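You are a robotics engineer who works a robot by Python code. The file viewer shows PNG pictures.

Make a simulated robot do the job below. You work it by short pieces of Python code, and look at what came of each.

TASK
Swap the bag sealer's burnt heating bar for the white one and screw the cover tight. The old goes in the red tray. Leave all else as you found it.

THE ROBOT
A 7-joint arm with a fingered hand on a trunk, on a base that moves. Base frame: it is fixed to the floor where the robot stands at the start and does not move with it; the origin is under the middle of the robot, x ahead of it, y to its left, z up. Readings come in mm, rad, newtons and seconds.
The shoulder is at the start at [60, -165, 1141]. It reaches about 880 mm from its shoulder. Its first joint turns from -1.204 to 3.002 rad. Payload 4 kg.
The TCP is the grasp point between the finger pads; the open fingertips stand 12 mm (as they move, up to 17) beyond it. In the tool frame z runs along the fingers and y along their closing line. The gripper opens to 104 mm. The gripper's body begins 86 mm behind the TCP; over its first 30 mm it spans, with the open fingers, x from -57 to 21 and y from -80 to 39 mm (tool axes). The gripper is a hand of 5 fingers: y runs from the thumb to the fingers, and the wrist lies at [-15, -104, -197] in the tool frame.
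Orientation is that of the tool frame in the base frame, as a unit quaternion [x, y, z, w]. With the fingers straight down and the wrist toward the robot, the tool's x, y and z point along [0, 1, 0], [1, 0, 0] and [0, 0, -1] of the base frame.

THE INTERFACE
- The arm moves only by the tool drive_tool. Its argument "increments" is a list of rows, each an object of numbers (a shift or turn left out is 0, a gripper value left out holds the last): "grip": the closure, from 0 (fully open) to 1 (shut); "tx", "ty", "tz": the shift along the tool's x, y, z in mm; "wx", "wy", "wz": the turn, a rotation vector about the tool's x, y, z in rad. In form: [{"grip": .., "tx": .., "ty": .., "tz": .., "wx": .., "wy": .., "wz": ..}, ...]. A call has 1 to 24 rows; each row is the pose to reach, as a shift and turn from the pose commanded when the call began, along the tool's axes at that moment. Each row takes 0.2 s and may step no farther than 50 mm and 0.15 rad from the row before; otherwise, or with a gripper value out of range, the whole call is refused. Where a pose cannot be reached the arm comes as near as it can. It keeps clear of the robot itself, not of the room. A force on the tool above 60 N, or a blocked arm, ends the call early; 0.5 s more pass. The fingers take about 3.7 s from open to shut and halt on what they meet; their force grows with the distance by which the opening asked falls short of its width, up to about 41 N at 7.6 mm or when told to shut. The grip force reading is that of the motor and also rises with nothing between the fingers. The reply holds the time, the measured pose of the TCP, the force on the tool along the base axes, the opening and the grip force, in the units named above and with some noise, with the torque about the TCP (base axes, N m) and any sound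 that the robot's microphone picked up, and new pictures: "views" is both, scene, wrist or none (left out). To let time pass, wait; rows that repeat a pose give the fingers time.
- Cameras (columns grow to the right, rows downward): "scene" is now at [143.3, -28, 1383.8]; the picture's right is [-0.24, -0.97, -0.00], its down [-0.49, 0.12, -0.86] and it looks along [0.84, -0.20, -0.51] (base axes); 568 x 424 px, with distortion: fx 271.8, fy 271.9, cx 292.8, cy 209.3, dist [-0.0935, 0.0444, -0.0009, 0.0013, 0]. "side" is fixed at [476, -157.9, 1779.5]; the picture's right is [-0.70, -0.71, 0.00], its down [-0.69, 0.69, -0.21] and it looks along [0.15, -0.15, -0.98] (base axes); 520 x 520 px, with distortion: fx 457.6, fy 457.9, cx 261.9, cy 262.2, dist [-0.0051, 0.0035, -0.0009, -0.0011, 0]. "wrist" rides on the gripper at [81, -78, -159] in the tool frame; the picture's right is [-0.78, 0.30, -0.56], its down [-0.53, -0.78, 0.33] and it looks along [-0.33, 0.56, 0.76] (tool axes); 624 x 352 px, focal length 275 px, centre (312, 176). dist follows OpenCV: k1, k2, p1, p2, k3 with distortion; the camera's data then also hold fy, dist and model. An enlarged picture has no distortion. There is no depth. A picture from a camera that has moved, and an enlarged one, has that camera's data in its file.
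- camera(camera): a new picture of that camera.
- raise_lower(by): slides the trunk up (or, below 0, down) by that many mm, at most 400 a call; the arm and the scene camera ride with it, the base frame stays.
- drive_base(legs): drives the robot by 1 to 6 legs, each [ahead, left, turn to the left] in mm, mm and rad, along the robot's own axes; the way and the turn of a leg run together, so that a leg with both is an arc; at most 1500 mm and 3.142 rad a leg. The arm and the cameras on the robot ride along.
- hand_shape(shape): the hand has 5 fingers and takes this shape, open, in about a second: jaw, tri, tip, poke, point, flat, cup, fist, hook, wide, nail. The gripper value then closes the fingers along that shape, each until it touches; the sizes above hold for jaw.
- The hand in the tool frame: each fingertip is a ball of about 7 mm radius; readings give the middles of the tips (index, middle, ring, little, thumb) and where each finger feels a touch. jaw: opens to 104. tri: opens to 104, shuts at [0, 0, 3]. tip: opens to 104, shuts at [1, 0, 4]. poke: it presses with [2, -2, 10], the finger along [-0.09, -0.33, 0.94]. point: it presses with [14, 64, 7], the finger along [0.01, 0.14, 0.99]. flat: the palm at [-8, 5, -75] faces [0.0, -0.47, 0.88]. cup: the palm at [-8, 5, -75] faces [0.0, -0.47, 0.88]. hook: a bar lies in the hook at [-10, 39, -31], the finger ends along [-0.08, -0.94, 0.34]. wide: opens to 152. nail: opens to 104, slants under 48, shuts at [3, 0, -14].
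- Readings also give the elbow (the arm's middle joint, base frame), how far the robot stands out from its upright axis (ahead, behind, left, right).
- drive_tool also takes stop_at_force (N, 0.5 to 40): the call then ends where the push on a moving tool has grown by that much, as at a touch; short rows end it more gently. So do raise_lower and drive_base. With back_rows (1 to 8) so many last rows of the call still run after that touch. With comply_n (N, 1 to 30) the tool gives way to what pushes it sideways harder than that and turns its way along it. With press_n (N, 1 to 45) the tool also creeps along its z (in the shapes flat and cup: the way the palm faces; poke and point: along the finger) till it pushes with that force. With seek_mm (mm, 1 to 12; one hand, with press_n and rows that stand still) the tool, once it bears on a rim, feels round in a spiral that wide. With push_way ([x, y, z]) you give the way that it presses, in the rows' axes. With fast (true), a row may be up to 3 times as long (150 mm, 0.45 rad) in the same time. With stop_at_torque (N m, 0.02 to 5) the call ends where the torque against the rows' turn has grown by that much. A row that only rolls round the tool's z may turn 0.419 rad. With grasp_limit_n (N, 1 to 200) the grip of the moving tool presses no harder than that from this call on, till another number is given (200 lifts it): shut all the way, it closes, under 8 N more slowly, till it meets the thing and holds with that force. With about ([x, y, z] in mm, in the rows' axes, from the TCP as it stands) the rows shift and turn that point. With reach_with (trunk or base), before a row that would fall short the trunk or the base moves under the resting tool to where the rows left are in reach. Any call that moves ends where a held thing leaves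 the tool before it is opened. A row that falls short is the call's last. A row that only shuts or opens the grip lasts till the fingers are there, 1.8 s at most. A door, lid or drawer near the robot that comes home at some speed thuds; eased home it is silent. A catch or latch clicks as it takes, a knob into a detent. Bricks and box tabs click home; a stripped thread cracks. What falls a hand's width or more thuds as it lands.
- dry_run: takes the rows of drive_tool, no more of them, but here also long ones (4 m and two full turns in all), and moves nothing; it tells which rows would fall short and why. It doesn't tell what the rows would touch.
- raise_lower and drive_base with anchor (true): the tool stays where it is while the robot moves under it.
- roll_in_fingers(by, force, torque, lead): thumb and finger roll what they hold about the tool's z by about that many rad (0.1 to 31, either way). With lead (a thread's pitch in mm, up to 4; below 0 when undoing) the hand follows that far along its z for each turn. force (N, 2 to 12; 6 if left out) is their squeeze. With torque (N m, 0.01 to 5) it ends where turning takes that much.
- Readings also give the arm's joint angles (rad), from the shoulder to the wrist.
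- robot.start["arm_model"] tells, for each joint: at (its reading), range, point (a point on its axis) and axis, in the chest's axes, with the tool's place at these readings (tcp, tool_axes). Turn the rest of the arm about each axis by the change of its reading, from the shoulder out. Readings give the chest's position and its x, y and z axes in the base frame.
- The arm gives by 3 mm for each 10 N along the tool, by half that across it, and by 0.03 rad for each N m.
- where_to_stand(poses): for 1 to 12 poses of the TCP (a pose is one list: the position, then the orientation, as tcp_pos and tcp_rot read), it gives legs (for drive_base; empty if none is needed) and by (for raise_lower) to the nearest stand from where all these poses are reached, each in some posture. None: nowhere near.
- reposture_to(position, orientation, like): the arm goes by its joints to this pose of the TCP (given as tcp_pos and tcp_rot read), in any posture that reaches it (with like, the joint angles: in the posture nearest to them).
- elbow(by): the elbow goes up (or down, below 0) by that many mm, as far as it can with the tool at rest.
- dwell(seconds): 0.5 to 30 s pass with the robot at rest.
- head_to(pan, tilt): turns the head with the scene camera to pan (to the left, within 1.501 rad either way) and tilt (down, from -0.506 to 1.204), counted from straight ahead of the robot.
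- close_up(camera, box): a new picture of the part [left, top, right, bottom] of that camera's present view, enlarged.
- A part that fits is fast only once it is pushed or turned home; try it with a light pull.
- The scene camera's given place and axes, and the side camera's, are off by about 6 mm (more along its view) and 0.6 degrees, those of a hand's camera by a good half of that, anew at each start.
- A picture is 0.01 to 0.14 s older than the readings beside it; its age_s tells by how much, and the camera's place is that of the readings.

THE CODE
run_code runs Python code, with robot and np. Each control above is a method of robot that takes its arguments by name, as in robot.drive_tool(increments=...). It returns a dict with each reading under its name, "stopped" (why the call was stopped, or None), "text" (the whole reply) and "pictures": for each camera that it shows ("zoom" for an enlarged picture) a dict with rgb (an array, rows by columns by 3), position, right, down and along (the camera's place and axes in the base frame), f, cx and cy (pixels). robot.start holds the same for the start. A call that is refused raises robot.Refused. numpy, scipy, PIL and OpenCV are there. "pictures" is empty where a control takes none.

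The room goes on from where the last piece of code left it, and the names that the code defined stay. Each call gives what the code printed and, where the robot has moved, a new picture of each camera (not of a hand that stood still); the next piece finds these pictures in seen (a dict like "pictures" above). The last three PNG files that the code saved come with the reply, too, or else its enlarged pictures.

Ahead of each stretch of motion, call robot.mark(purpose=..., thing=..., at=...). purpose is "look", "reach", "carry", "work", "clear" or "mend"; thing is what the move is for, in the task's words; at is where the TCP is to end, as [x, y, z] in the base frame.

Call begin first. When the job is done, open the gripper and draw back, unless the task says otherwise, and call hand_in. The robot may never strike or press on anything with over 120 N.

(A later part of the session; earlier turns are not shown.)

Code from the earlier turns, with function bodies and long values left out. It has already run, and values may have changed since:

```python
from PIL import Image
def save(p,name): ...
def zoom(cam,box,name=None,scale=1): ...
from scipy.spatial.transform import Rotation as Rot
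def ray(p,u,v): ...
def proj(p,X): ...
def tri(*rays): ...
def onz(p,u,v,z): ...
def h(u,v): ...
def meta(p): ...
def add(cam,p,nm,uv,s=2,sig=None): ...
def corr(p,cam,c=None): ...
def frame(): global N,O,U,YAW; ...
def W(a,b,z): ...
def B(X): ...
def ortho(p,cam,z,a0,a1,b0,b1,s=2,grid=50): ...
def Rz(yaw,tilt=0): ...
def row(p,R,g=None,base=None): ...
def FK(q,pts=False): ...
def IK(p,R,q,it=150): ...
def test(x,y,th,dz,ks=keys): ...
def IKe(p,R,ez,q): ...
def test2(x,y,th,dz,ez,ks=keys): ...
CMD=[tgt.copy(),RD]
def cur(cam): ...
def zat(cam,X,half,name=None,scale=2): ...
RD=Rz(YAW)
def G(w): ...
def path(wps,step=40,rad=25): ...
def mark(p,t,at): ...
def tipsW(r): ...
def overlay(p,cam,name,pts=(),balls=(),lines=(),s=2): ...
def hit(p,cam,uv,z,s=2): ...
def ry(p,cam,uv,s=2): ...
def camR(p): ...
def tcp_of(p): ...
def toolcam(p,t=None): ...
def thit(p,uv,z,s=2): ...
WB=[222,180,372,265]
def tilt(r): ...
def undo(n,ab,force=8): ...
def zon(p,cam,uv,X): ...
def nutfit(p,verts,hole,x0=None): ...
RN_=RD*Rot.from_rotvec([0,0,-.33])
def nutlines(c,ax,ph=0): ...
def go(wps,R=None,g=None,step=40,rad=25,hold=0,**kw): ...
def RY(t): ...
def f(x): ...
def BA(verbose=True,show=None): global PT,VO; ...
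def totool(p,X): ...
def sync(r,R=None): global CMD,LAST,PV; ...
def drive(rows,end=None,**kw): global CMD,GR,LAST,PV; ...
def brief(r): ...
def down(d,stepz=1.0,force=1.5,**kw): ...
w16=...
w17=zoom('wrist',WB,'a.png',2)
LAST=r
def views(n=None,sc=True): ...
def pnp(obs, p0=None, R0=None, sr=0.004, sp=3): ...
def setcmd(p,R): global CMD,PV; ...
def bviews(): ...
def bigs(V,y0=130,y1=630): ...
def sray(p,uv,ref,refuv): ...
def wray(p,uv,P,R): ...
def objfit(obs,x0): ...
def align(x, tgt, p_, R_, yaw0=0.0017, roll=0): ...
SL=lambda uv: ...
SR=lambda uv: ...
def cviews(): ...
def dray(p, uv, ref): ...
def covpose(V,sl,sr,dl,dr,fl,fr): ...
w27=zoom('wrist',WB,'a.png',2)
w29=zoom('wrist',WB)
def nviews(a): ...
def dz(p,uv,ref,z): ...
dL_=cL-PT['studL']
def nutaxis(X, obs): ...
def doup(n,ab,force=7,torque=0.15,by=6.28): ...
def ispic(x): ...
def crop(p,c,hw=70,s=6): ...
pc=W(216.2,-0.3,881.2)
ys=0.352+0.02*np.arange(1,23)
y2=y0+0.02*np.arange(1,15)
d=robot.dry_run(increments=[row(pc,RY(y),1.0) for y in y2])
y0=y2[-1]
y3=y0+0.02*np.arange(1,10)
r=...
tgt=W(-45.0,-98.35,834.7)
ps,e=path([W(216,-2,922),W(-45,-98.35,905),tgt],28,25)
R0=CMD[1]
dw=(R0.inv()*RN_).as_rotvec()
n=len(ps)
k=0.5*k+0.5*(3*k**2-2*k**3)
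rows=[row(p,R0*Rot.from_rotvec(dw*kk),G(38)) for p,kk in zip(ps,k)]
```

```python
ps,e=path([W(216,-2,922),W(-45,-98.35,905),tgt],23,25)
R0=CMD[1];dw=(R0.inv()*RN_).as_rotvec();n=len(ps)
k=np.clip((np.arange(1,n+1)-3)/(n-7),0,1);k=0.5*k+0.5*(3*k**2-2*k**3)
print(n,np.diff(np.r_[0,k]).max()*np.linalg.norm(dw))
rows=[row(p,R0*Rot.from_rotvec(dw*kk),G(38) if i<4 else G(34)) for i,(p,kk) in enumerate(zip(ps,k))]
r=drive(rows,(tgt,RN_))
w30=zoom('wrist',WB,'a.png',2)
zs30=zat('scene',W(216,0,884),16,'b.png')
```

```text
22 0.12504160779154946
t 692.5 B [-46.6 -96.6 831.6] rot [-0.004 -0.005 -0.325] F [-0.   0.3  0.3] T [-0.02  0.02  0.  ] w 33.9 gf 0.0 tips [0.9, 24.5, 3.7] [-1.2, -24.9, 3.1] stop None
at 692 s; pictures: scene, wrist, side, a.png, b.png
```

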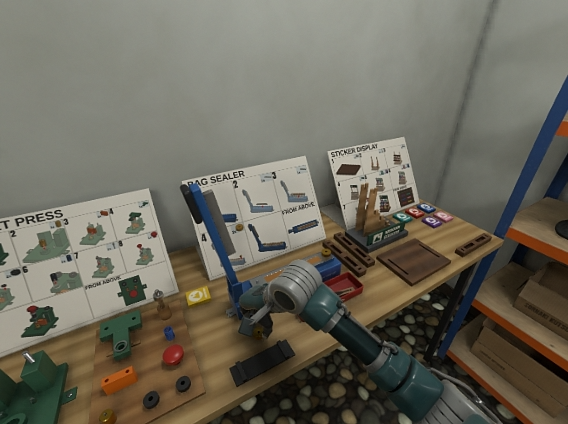

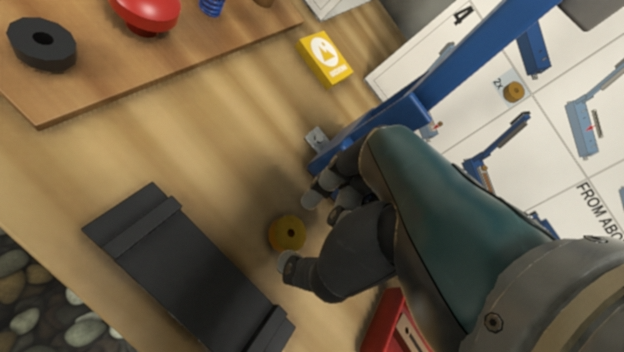

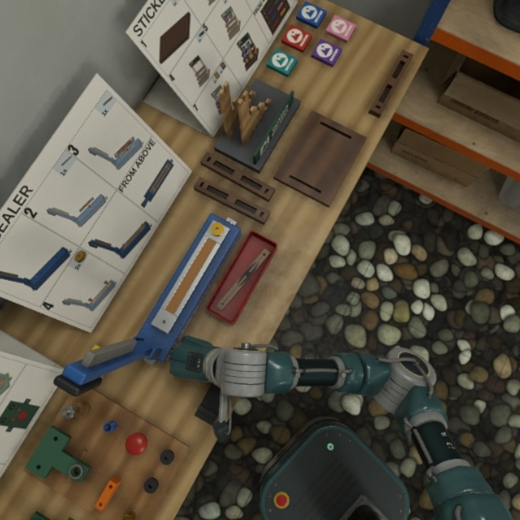

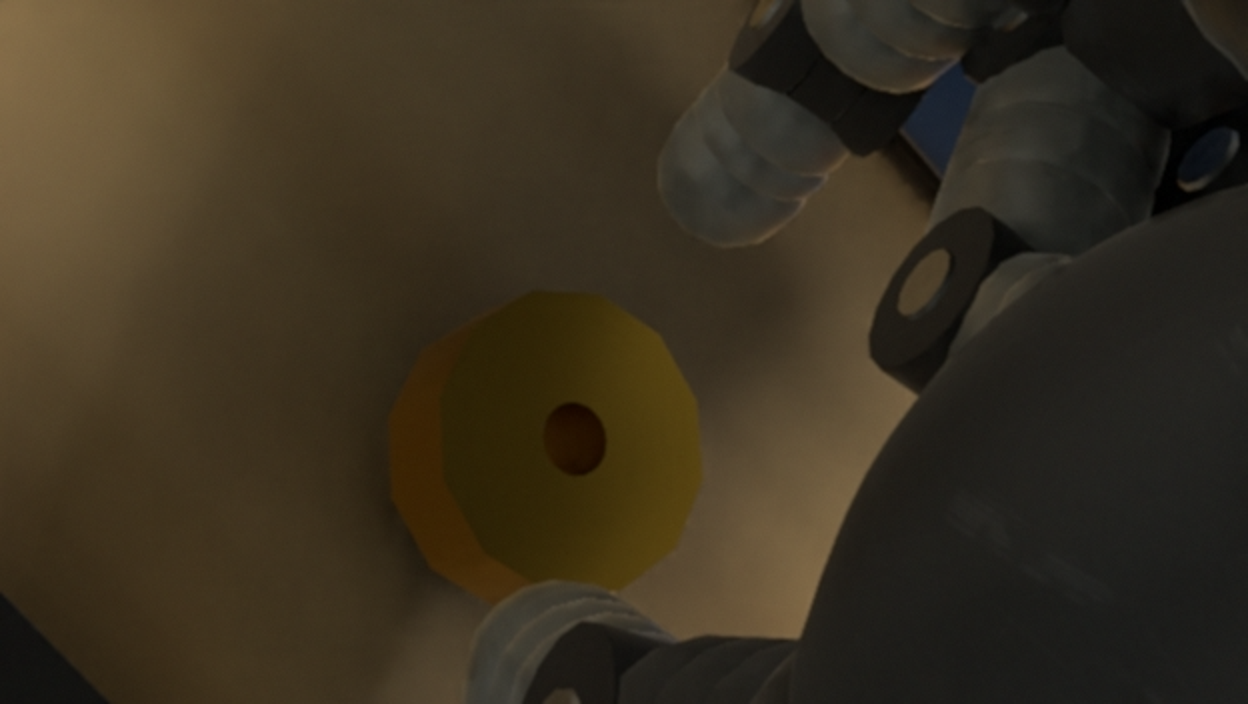

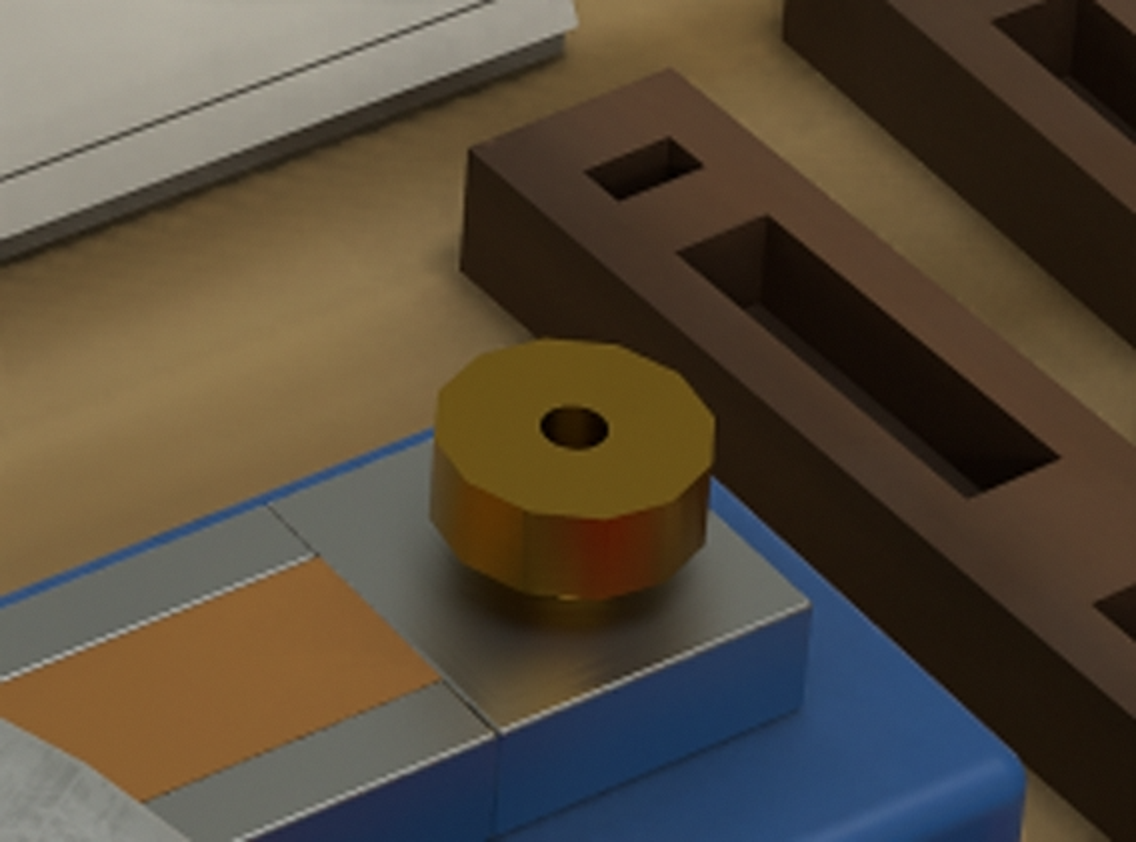

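```python
def avgpose(n=8):
    Ps=[];Rs=[]
    for i in range(n):
        r=robot.camera(camera='wrist')
        if 'tcp_pos' in r: Ps.append(r['tcp_pos']);Rs.append(r['tcp_rot'])
        else: Ps.append(r['pictures']['wrist']['position'])
    return np.array(Ps),Rs
Ps,Rs=avgpose(4);print([B(p).round(1) for p in Ps],len(Rs))
print('CMD',B(CMD[0]),(RD.inv()*CMD[1]).as_rotvec())
x,res=nutfit(w30,[(533,291),(599,294),(657,333),(697,398),(704,476),(678,546),(621,590),(441,399),(443,479),(485,552),(473,326)],(575,439),x0=np.array([0,0,17,0,0.]));print(x,res)
for z in (16,17,18,19,20): print(z,thit(w30,(575,439),z))
print('ref hover',thit(w27,(555,438),19.9),'ref grasp',thit(w29,(688,391),-1.5))
Image.fromarray(np.vstack([w27['rgb'],w29['rgb']])).resize((1248,1408)).save('c.png')
zs31=zat('scene',W(-45,-98.35,820),20,'b.png')
```

```text
[array([ -97. , -199.3,  989.1]), array([ -97. , -199.3,  989.1]), array([ -97. , -199.3,  989.1]), array([ -97. , -199.3,  989.1])] 0
CMD [-45.68  -97.617 833.412] [-0.002 -0.002 -0.328]
[-1.331 -0.21  18.562 -0.    -0.009] 0.16955901977676113
16 [-0.145 -1.354 16.   ]
17 [-0.59  -0.926 17.   ]
18 [-1.034 -0.497 18.   ]
19 [-1.479 -0.068 19.   ]
20 [-1.924  0.361 20.   ]
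ref hover [ 0.026 -0.569 19.9  ] ref grasp [-0.567 -0.059 -1.5  ]
at 692 s; pictures: c.png, b.png
```

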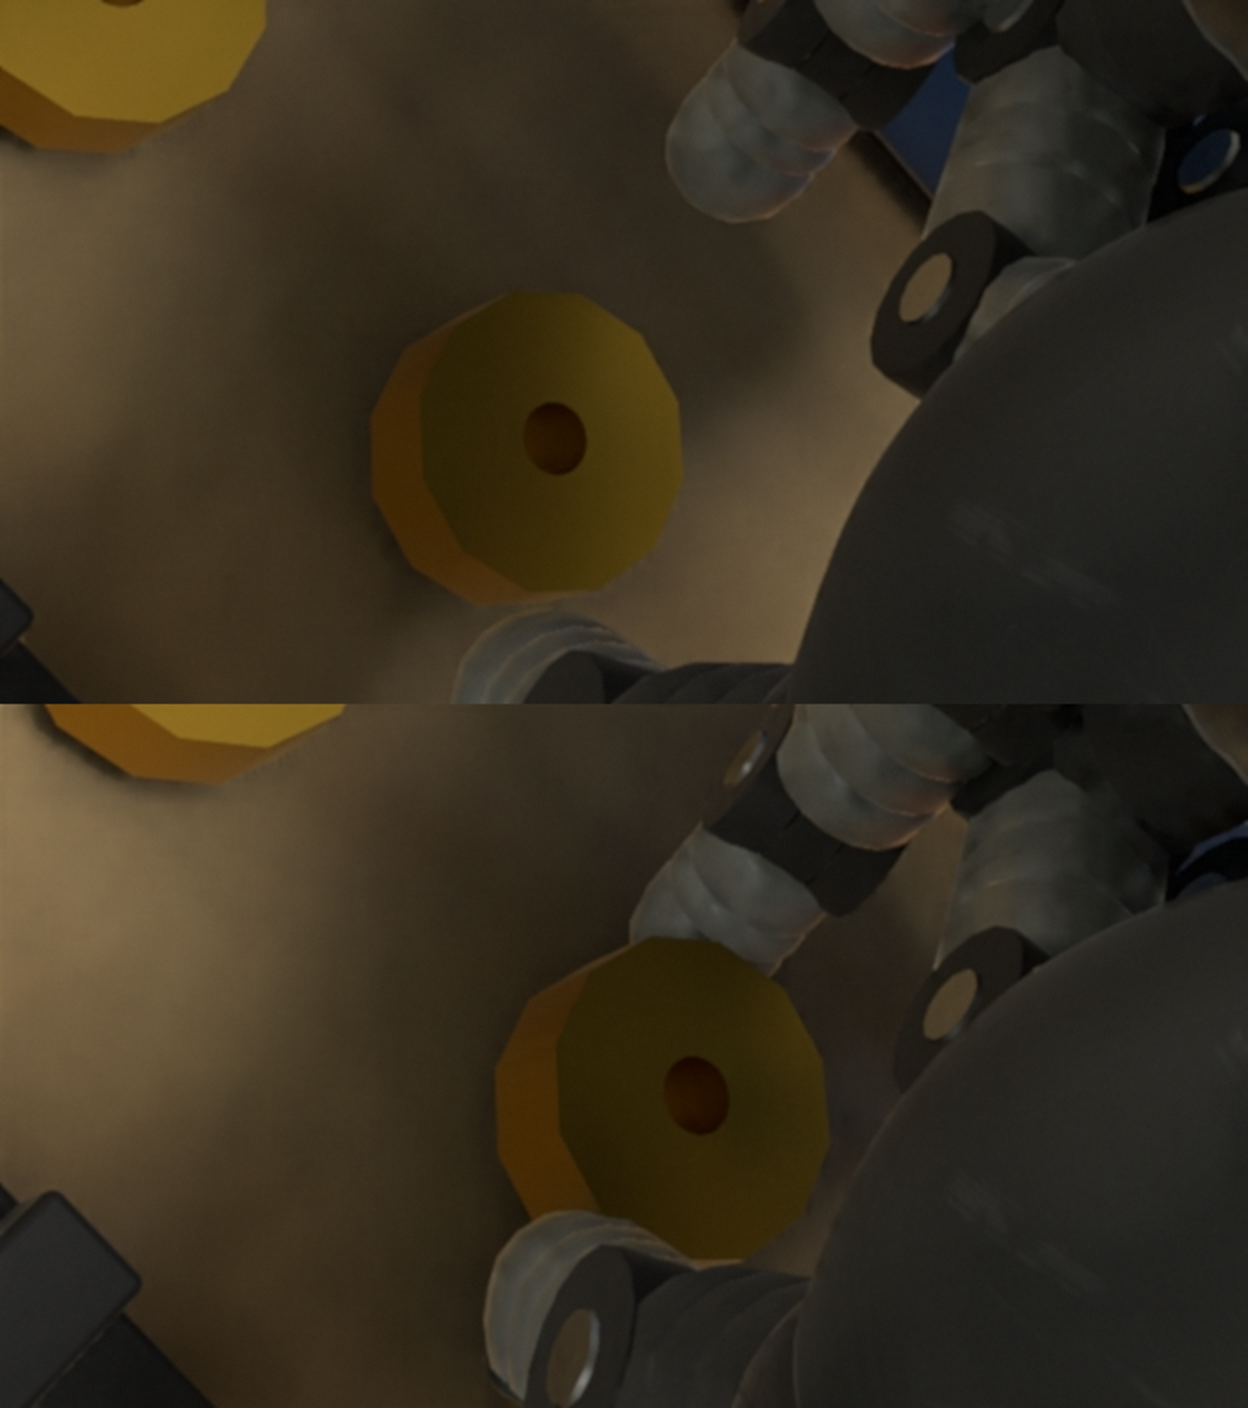

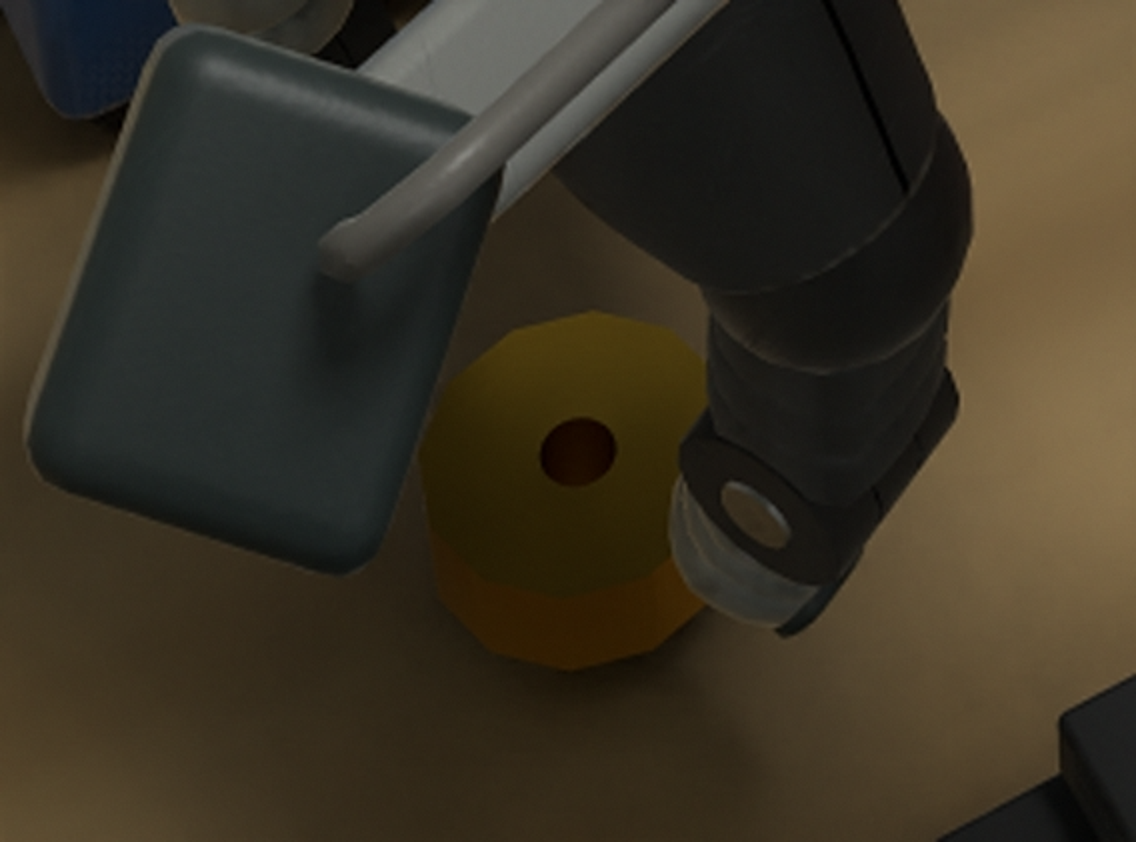

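```python
nt=W(-45.0,-98.35,814.8)
setcmd(nt-CMD[1].apply([-1.15,-0.37,18.3]),CMD[1]);print(B(CMD[0]))
pg=nt-RN_.apply([-0.3,-0.1,-1.5])
c0=CMD[0].copy()
ps=[np.r_[c0[:2]+(pg-c0)[:2]*min(1,f*2),c0[2]+(pg-c0)[2]*f] for f in (.25,.55,.8,.94,1)]
r=drive([row(p,RN_,G(34)) for p in ps],(pg,RN_),stop_at_force=4)
if not r['stopped']:
    r=drive([dict(grip=1.0)]*2,tuple(CMD),grasp_limit_n=6)
w31=zoom('wrist',WB,'a.png',2)
```

```text
[-46.246 -98.409 833.097]
t 694.0 B [-44.4 -96.8 813.2] rot [-0.004 -0.005 -0.325] F [-1.6  0.6  0.1] T [-0.05  0.    0.03] w 33.9 gf 0.0 tips [0.9, 24.5, 3.7] [-1.2, -24.9, 3.1] stop None
t 695.6 B [-44.3 -96.8 813.6] rot [-0.004 -0.005 -0.325] F [-0.2 -0.4  0.1] T [ 0.01  0.01 -0.01] w 20.2 gf 6.1 tips [-0.4, 17.1, 3.9] [-0.7, -19.5, 3.1] stop None
    mean force: [-0.35, -0.08, 0.27]
    touch: [[1.0, 12.2, 4.0], -, -, -, [-0.8, -14.2, 3.4]]
at 696 s; pictures: scene, wrist, side, a.png
```

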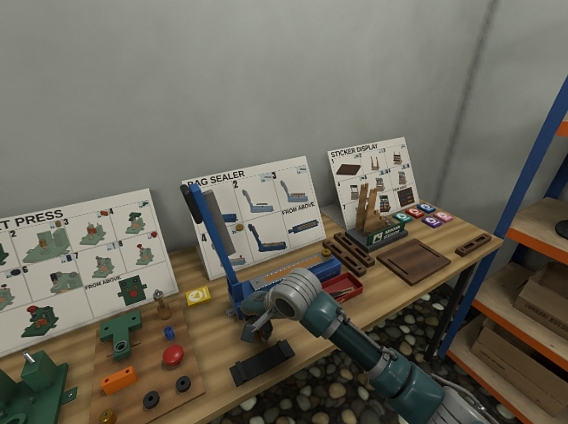

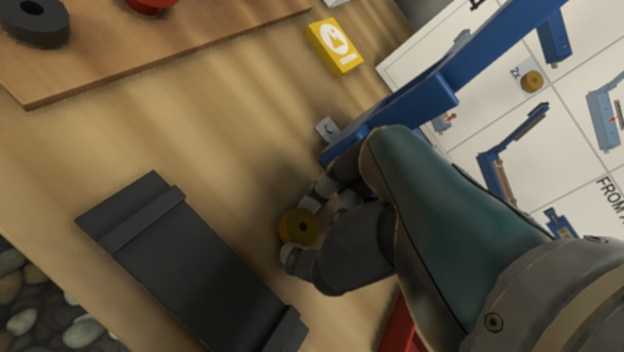

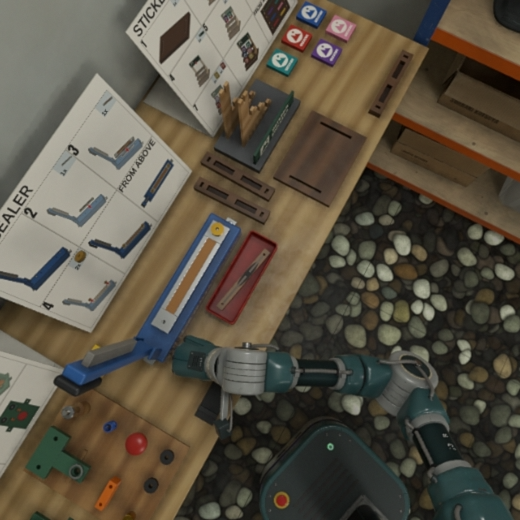

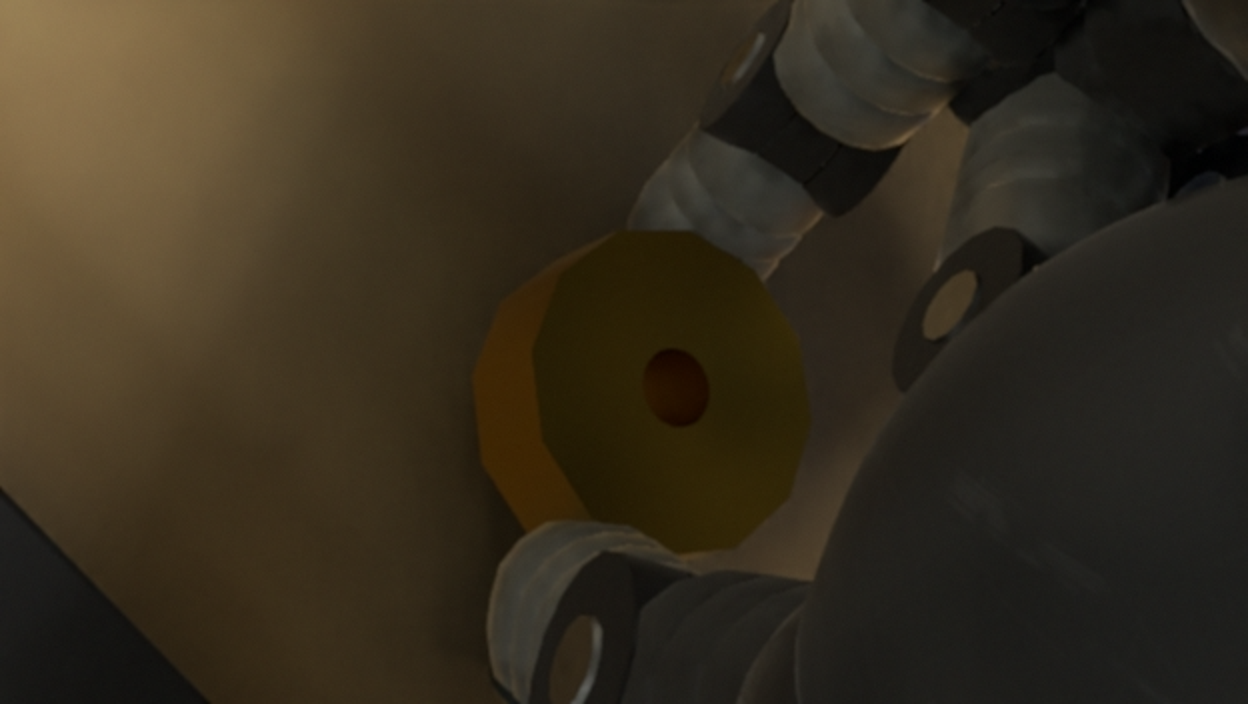

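```python
zs32=zoom('scene',[160,175,300,315],'b.png',2)
zd32=zoom('side',[45,290,195,410],'c.png',2)
print(zs32['rgb'].shape,zd32['rgb'].shape)
```

```text
(421, 568, 3) (520, 520, 3)
at 696 s; pictures: b.png, c.png
```

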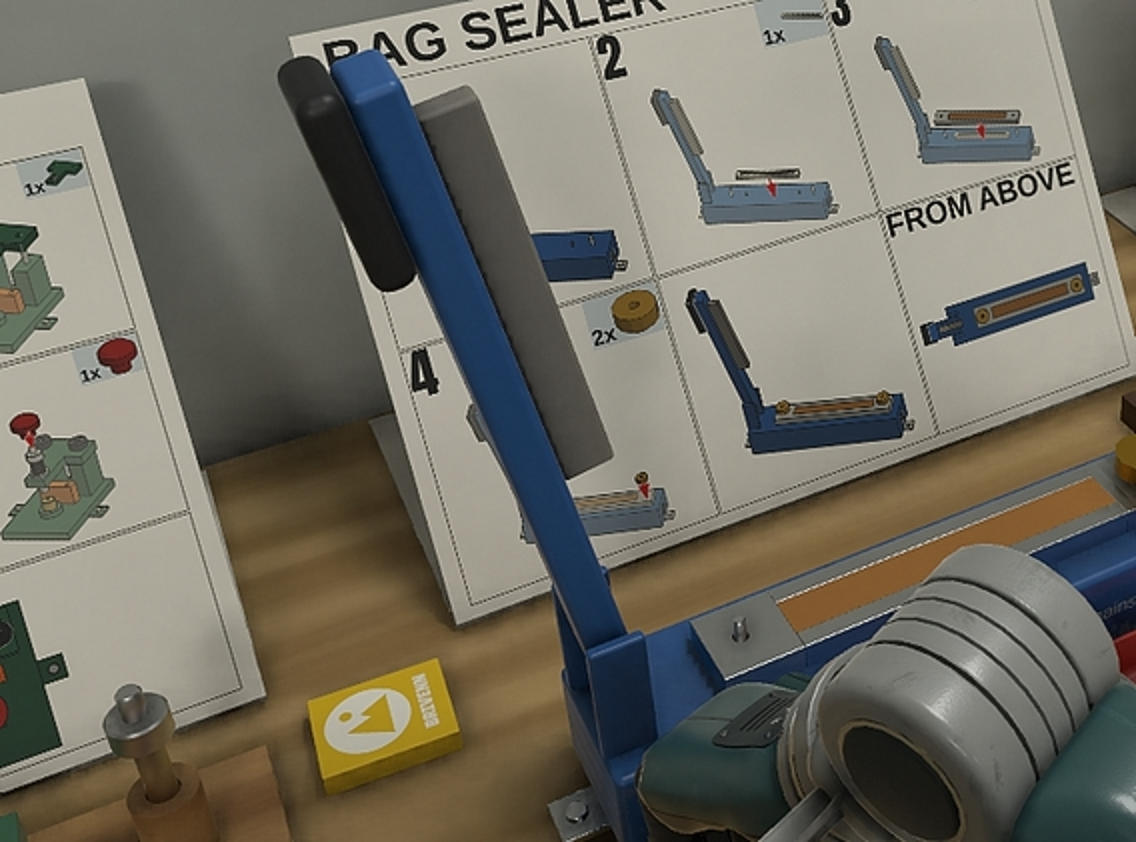

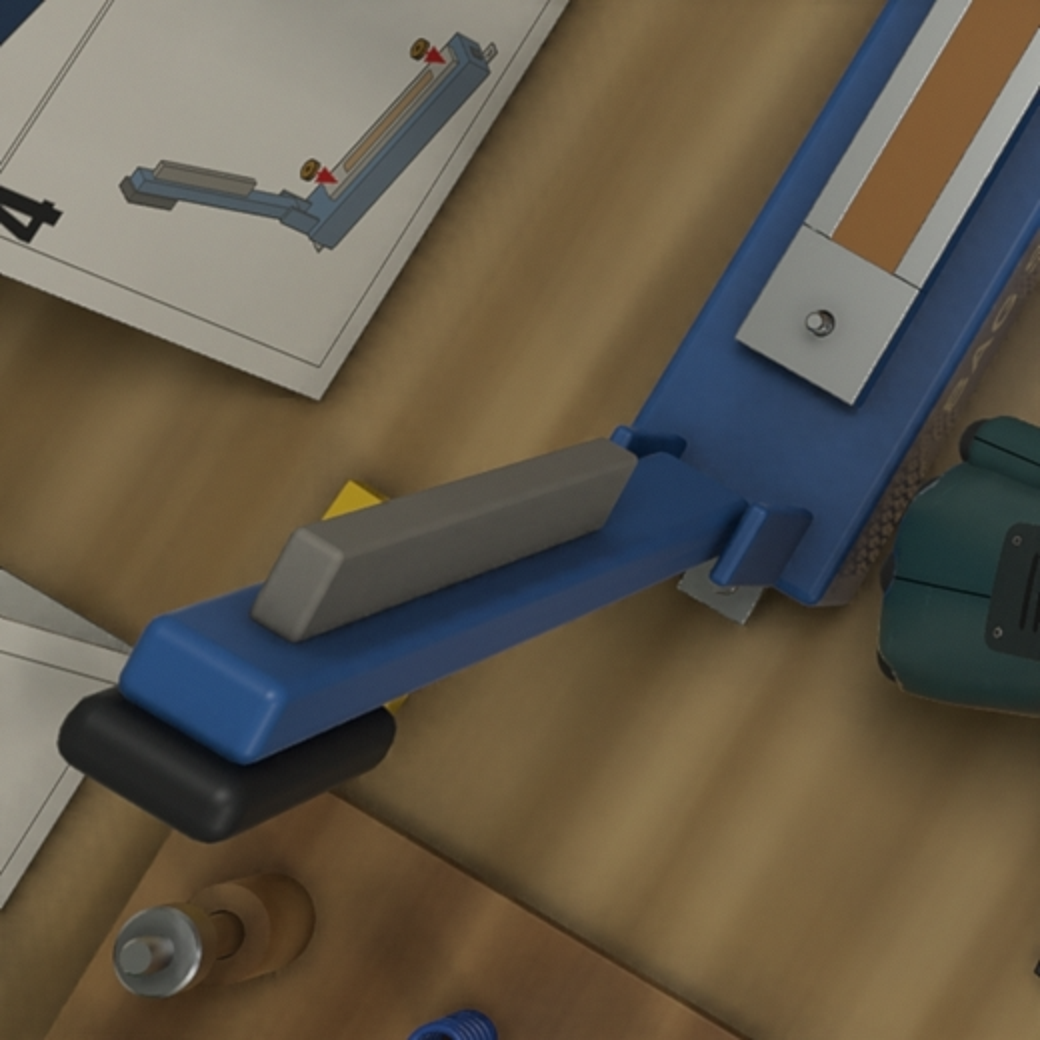

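```python
def tt(us,ud):
    o1,d1=ray(corr(zs32,'scene'),*h(*us));o2,d2=ray(corr(zd32,'side'),*h(*ud))
    A=np.c_[d1,-d2];t=np.linalg.lstsq(A,o2-o1,rcond=None)[0];X1=o1+t[0]*d1;X2=o2+t[1]*d2
    return B((X1+X2)/2).round(1),round(np.linalg.norm(X1-X2),1)
print('pad low front',tt((613,458),(637,458)))
print('pad top front',tt((478,100),(342,550)))
print('bracket front top',tt((645,637),(771,510)))
print('stud',tt((740,621),(813,320)))
for nm in ('w15','w16','w17'):
    print(nm,B(globals()[nm]['position']))
Image.fromarray(np.vstack([w16['rgb'],w17['rgb']])).save('c.png')
```

```text
pad low front (array([-45.4,  -5.7, 991.2]), np.float64(0.1))
pad top front (array([ -72.7,   -5.4, 1151.1]), np.float64(0.1))
bracket front top (array([-47.5, -25.2, 914.8]), np.float64(0.6))
stud (array([  0.9,   0. , 877.6]), np.float64(0.8))
w15 [ -62.819  -91.709 1039.3  ]
w16 [  48.839 -103.316 1043.   ]
w17 [  48.278 -102.737 1047.5  ]
at 696 s; pictures: c.png
```

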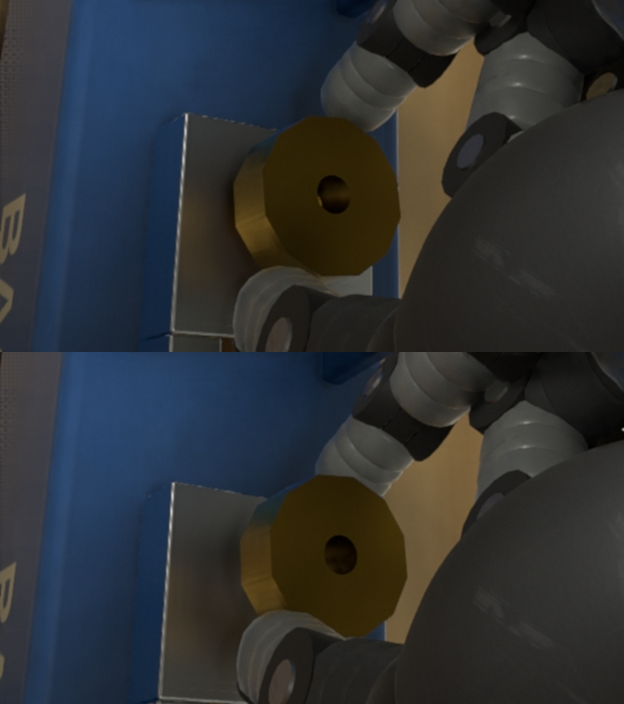

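```python
RL=RY(-0.92)
hov=W(0.7,-0.6,898)-RL.apply([0.4,-0.3,0])
mark('carry','left thumb nut',W(0.7,-0.6,885))
r=go([W(-45,-97.5,868),W(10,-72,901),W(8,-22,900),hov],RL,step=16,rad=20,grasp_limit_n=6)
V23=nviews(0.7)
```

```text
t 699.3 B [  2.5   1.3 896.3] rot [-0.003  0.002 -0.924] F [-0.4  0.2  0.2] T [ 0.    0.01 -0.01] w 20.1 gf 6.0 tips [-0.4, 17.1, 3.9] [0.6, -19.2, 3.0] stop None
    touch: [[1.2, 12.1, 4.6], -, -, -, [-1.0, -14.3, 2.9]]
at 699 s; pictures: scene, wrist, side, a.png, b.png
```

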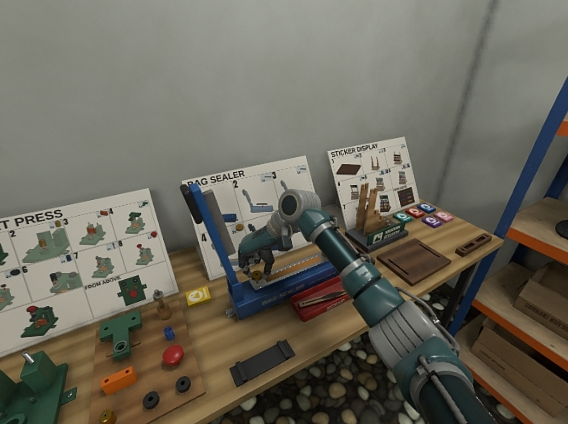

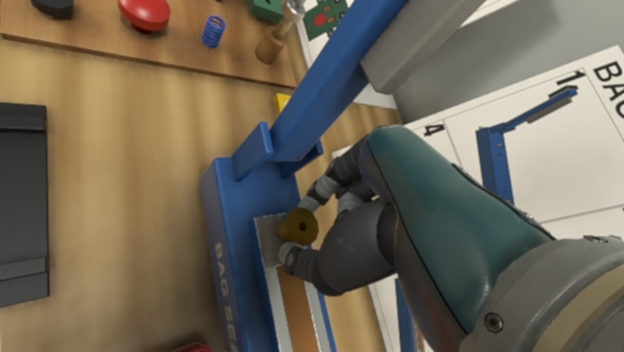

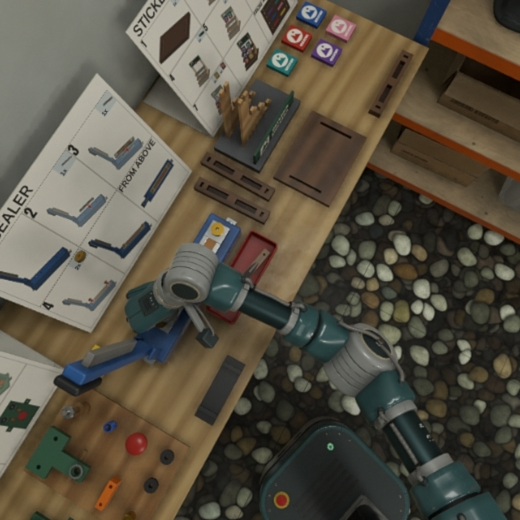

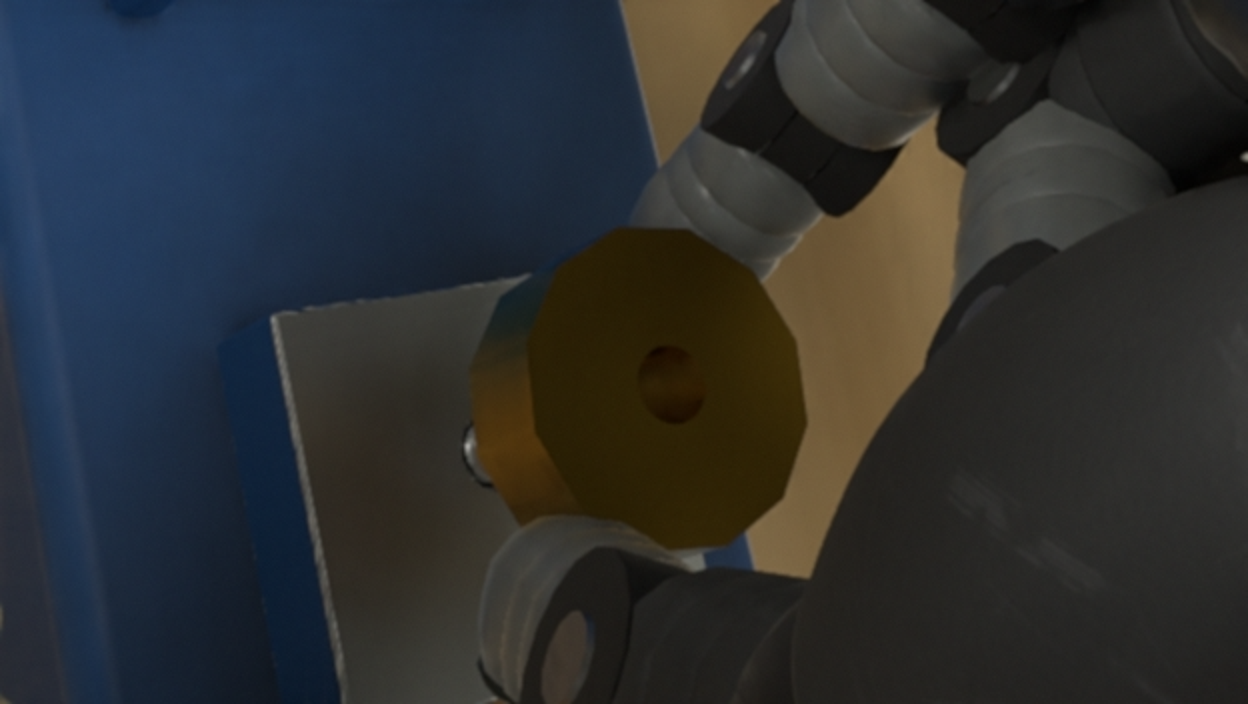

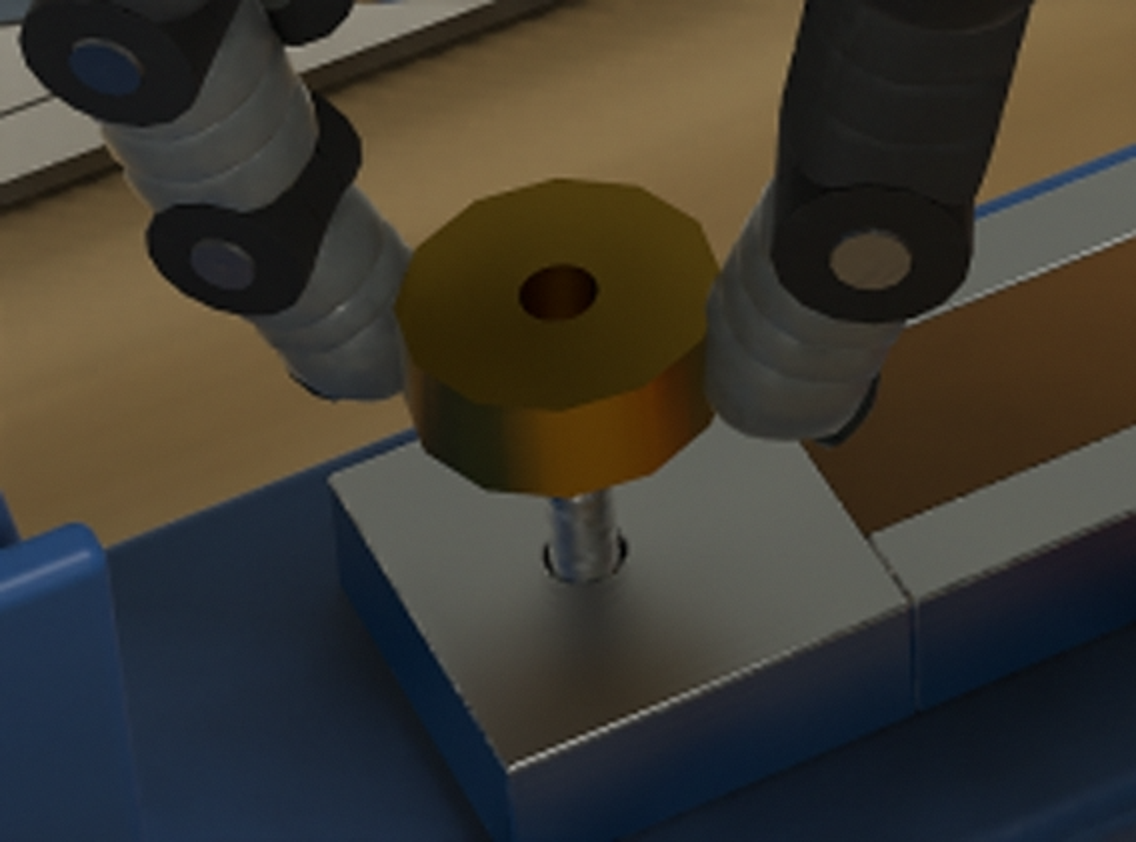

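```python
w32=zoom('wrist',[215,200,365,284.6],'a.png',2)
s=V23['s']
Image.fromarray(s['rgb'][235:305,258:328]).resize((840,840),Image.BICUBIC).save('b.png')
print(WB)
```

```text
[222, 180, 372, 265]
at 699 s; pictures: a.png, b.png
```

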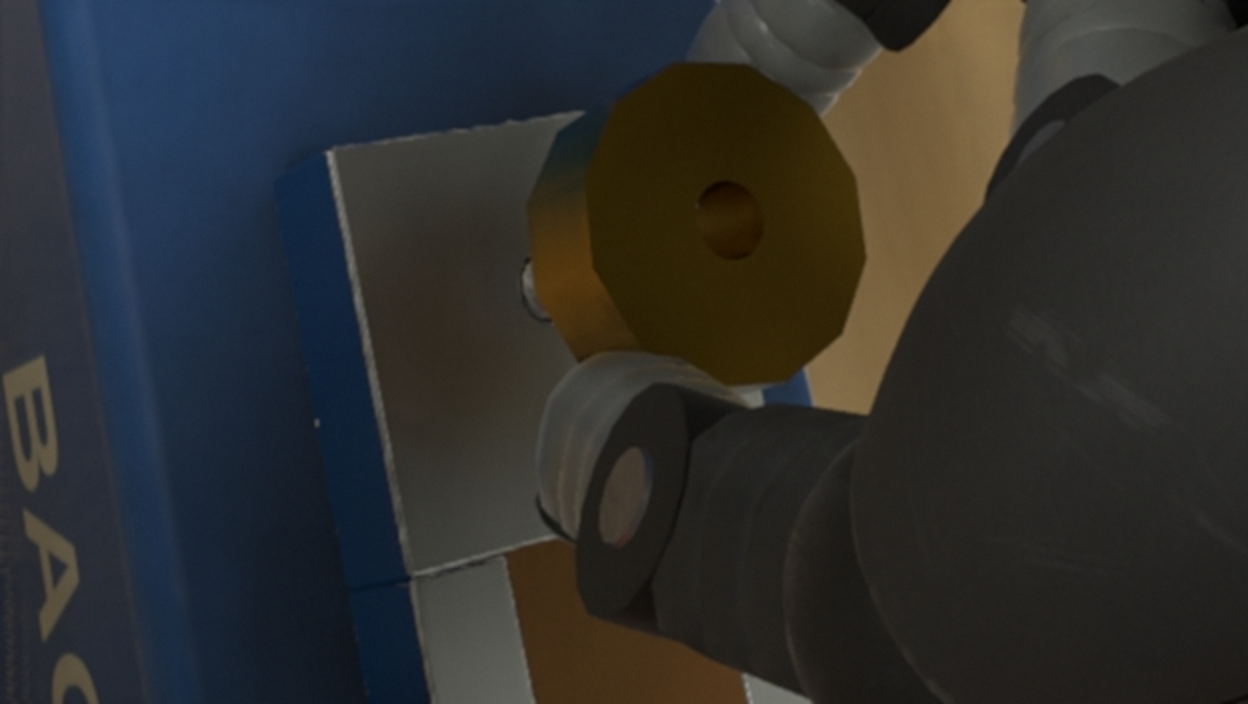

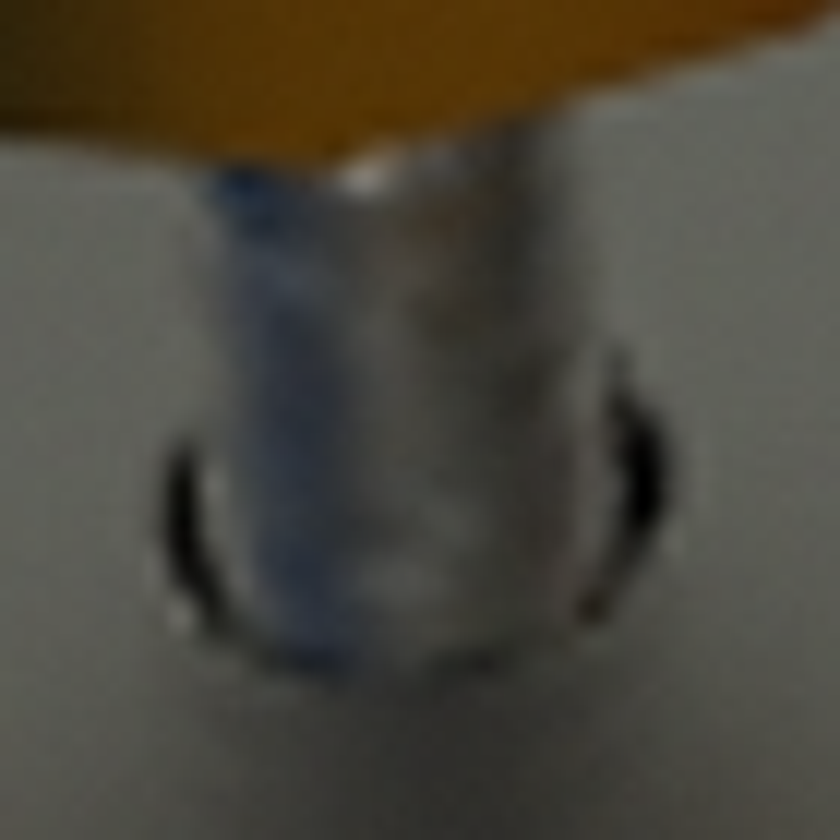

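```python
PT['studL868']=W(0.71,-0.59,868)
def son(p,uv,refuv,z=868):
    o,d=sray(p,uv,'studL868',refuv);return o+d*(z-o[2])/d[2]
ru=(584.3,556)
Cb,Cf,Sf,Hc=[son(s,uv,ru) for uv in ((329,478),(508,770),(913,598),(585.5,553.8))]
for n_,X,k in (('Cb',Cb,'covLback'),('Cf',Cf,'covLfront'),('Sf',Sf,'seamLf')): print(n_,B(X).round(2),B(PT[k]+dL_).round(2))
print(B(Hc))
P,R=pnp([(w32,(330,151),Cf),(w32,(411,577),Sf),(w32,(549,286),Hc)])
x,res=nutfit(V23['w'],[(622,227),(691,230),(754,270),(797,337),(807,420),(784,495),(730,546),(664,549),(534,434),(528,348),(559,268)],(672,384));print(x,res)
print('nut by size',B(P+R.apply(x[:3])))
a1=wray(V23['w'],(672,384),P,R);a2=sray(s,(558,292),'studL868',ru)
A=np.c_[a1[1],-a2[1]];t=np.linalg.lstsq(A,a2[0]-a1[0],rcond=None)[0];X1=a1[0]+t[0]*a1[1];X2=a2[0]+t[1]*a2[1];print(B(X1),B(X2))
for z in (897,898,899,900):
    print(z,[B(o+d*(z-o[2])/d[2]).round(2) for o,d in (a1,a2)])
```

```text
Cb [-15.04  19.36 868.  ] [-15.18  18.62 867.88]
Cf [-14.72 -19.91 868.  ] [-14.91 -20.94 868.06]
Sf [ 23.37 -19.49 868.  ] [ 22.74 -20.63 867.98]
[  0.905  -0.403 868.   ]
pnp [  1.49   0.07 899.57] [-0.001  0.    -0.926] maxres 0.14196614778126104
[ 0.29   0.486  0.074 -0.011 -0.019] 0.2387972826624587
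nut by size [  0.923   0.135 899.5  ]
[  0.781   1.058 898.137] [  1.073   0.648 897.831]
897 [array([  0.67,   1.83, 897.  ]), array([  1.37,   1.48, 897.  ])]
898 [array([  0.77,   1.15, 898.  ]), array([  1.01,   0.48, 898.  ])]
899 [array([  0.86,   0.47, 899.  ]), array([  0.66,  -0.52, 899.  ])]
900 [array([  0.96,  -0.21, 900.  ]), array([  0.3 ,  -1.52, 900.  ])]
at 699 s; pictures: none, as the robot has not moved
```

```python
pw=robot.camera(camera='wrist')['pictures']['wrist']
def wproj(p,X,P,R): return proj(toolcam(p),R.inv().apply(X-P))[0]
for k in ('boardBL','pintop','yel','seamLb','seamRf','nutR'): print(k,wproj(pw,PT[k],P,R))
w33=zoom('wrist',[200,0,440,135.4],'a.png',2)
for k in ('boardBL','pintop','yel'): print(k,2*wproj(w33,PT[k],P,R)+.5)
w34=zoom('wrist',[180,100,340,190.3],'b.png',2)
zs33=zoom('scene',[205,265,285,324.3],'c.png',2)
```

```text
boardBL [331.891 153.368]
pintop [302.907  -1.662]
yel [318.113 140.188]
seamLb [307.153 256.644]
seamRf [320.642 574.437]
nutR [373.269 613.64 ]
boardBL [686.331 797.816]
pintop [535.619  -8.315]
yel [614.686 729.283]
at 699 s; pictures: a.png, b.png, c.png
```

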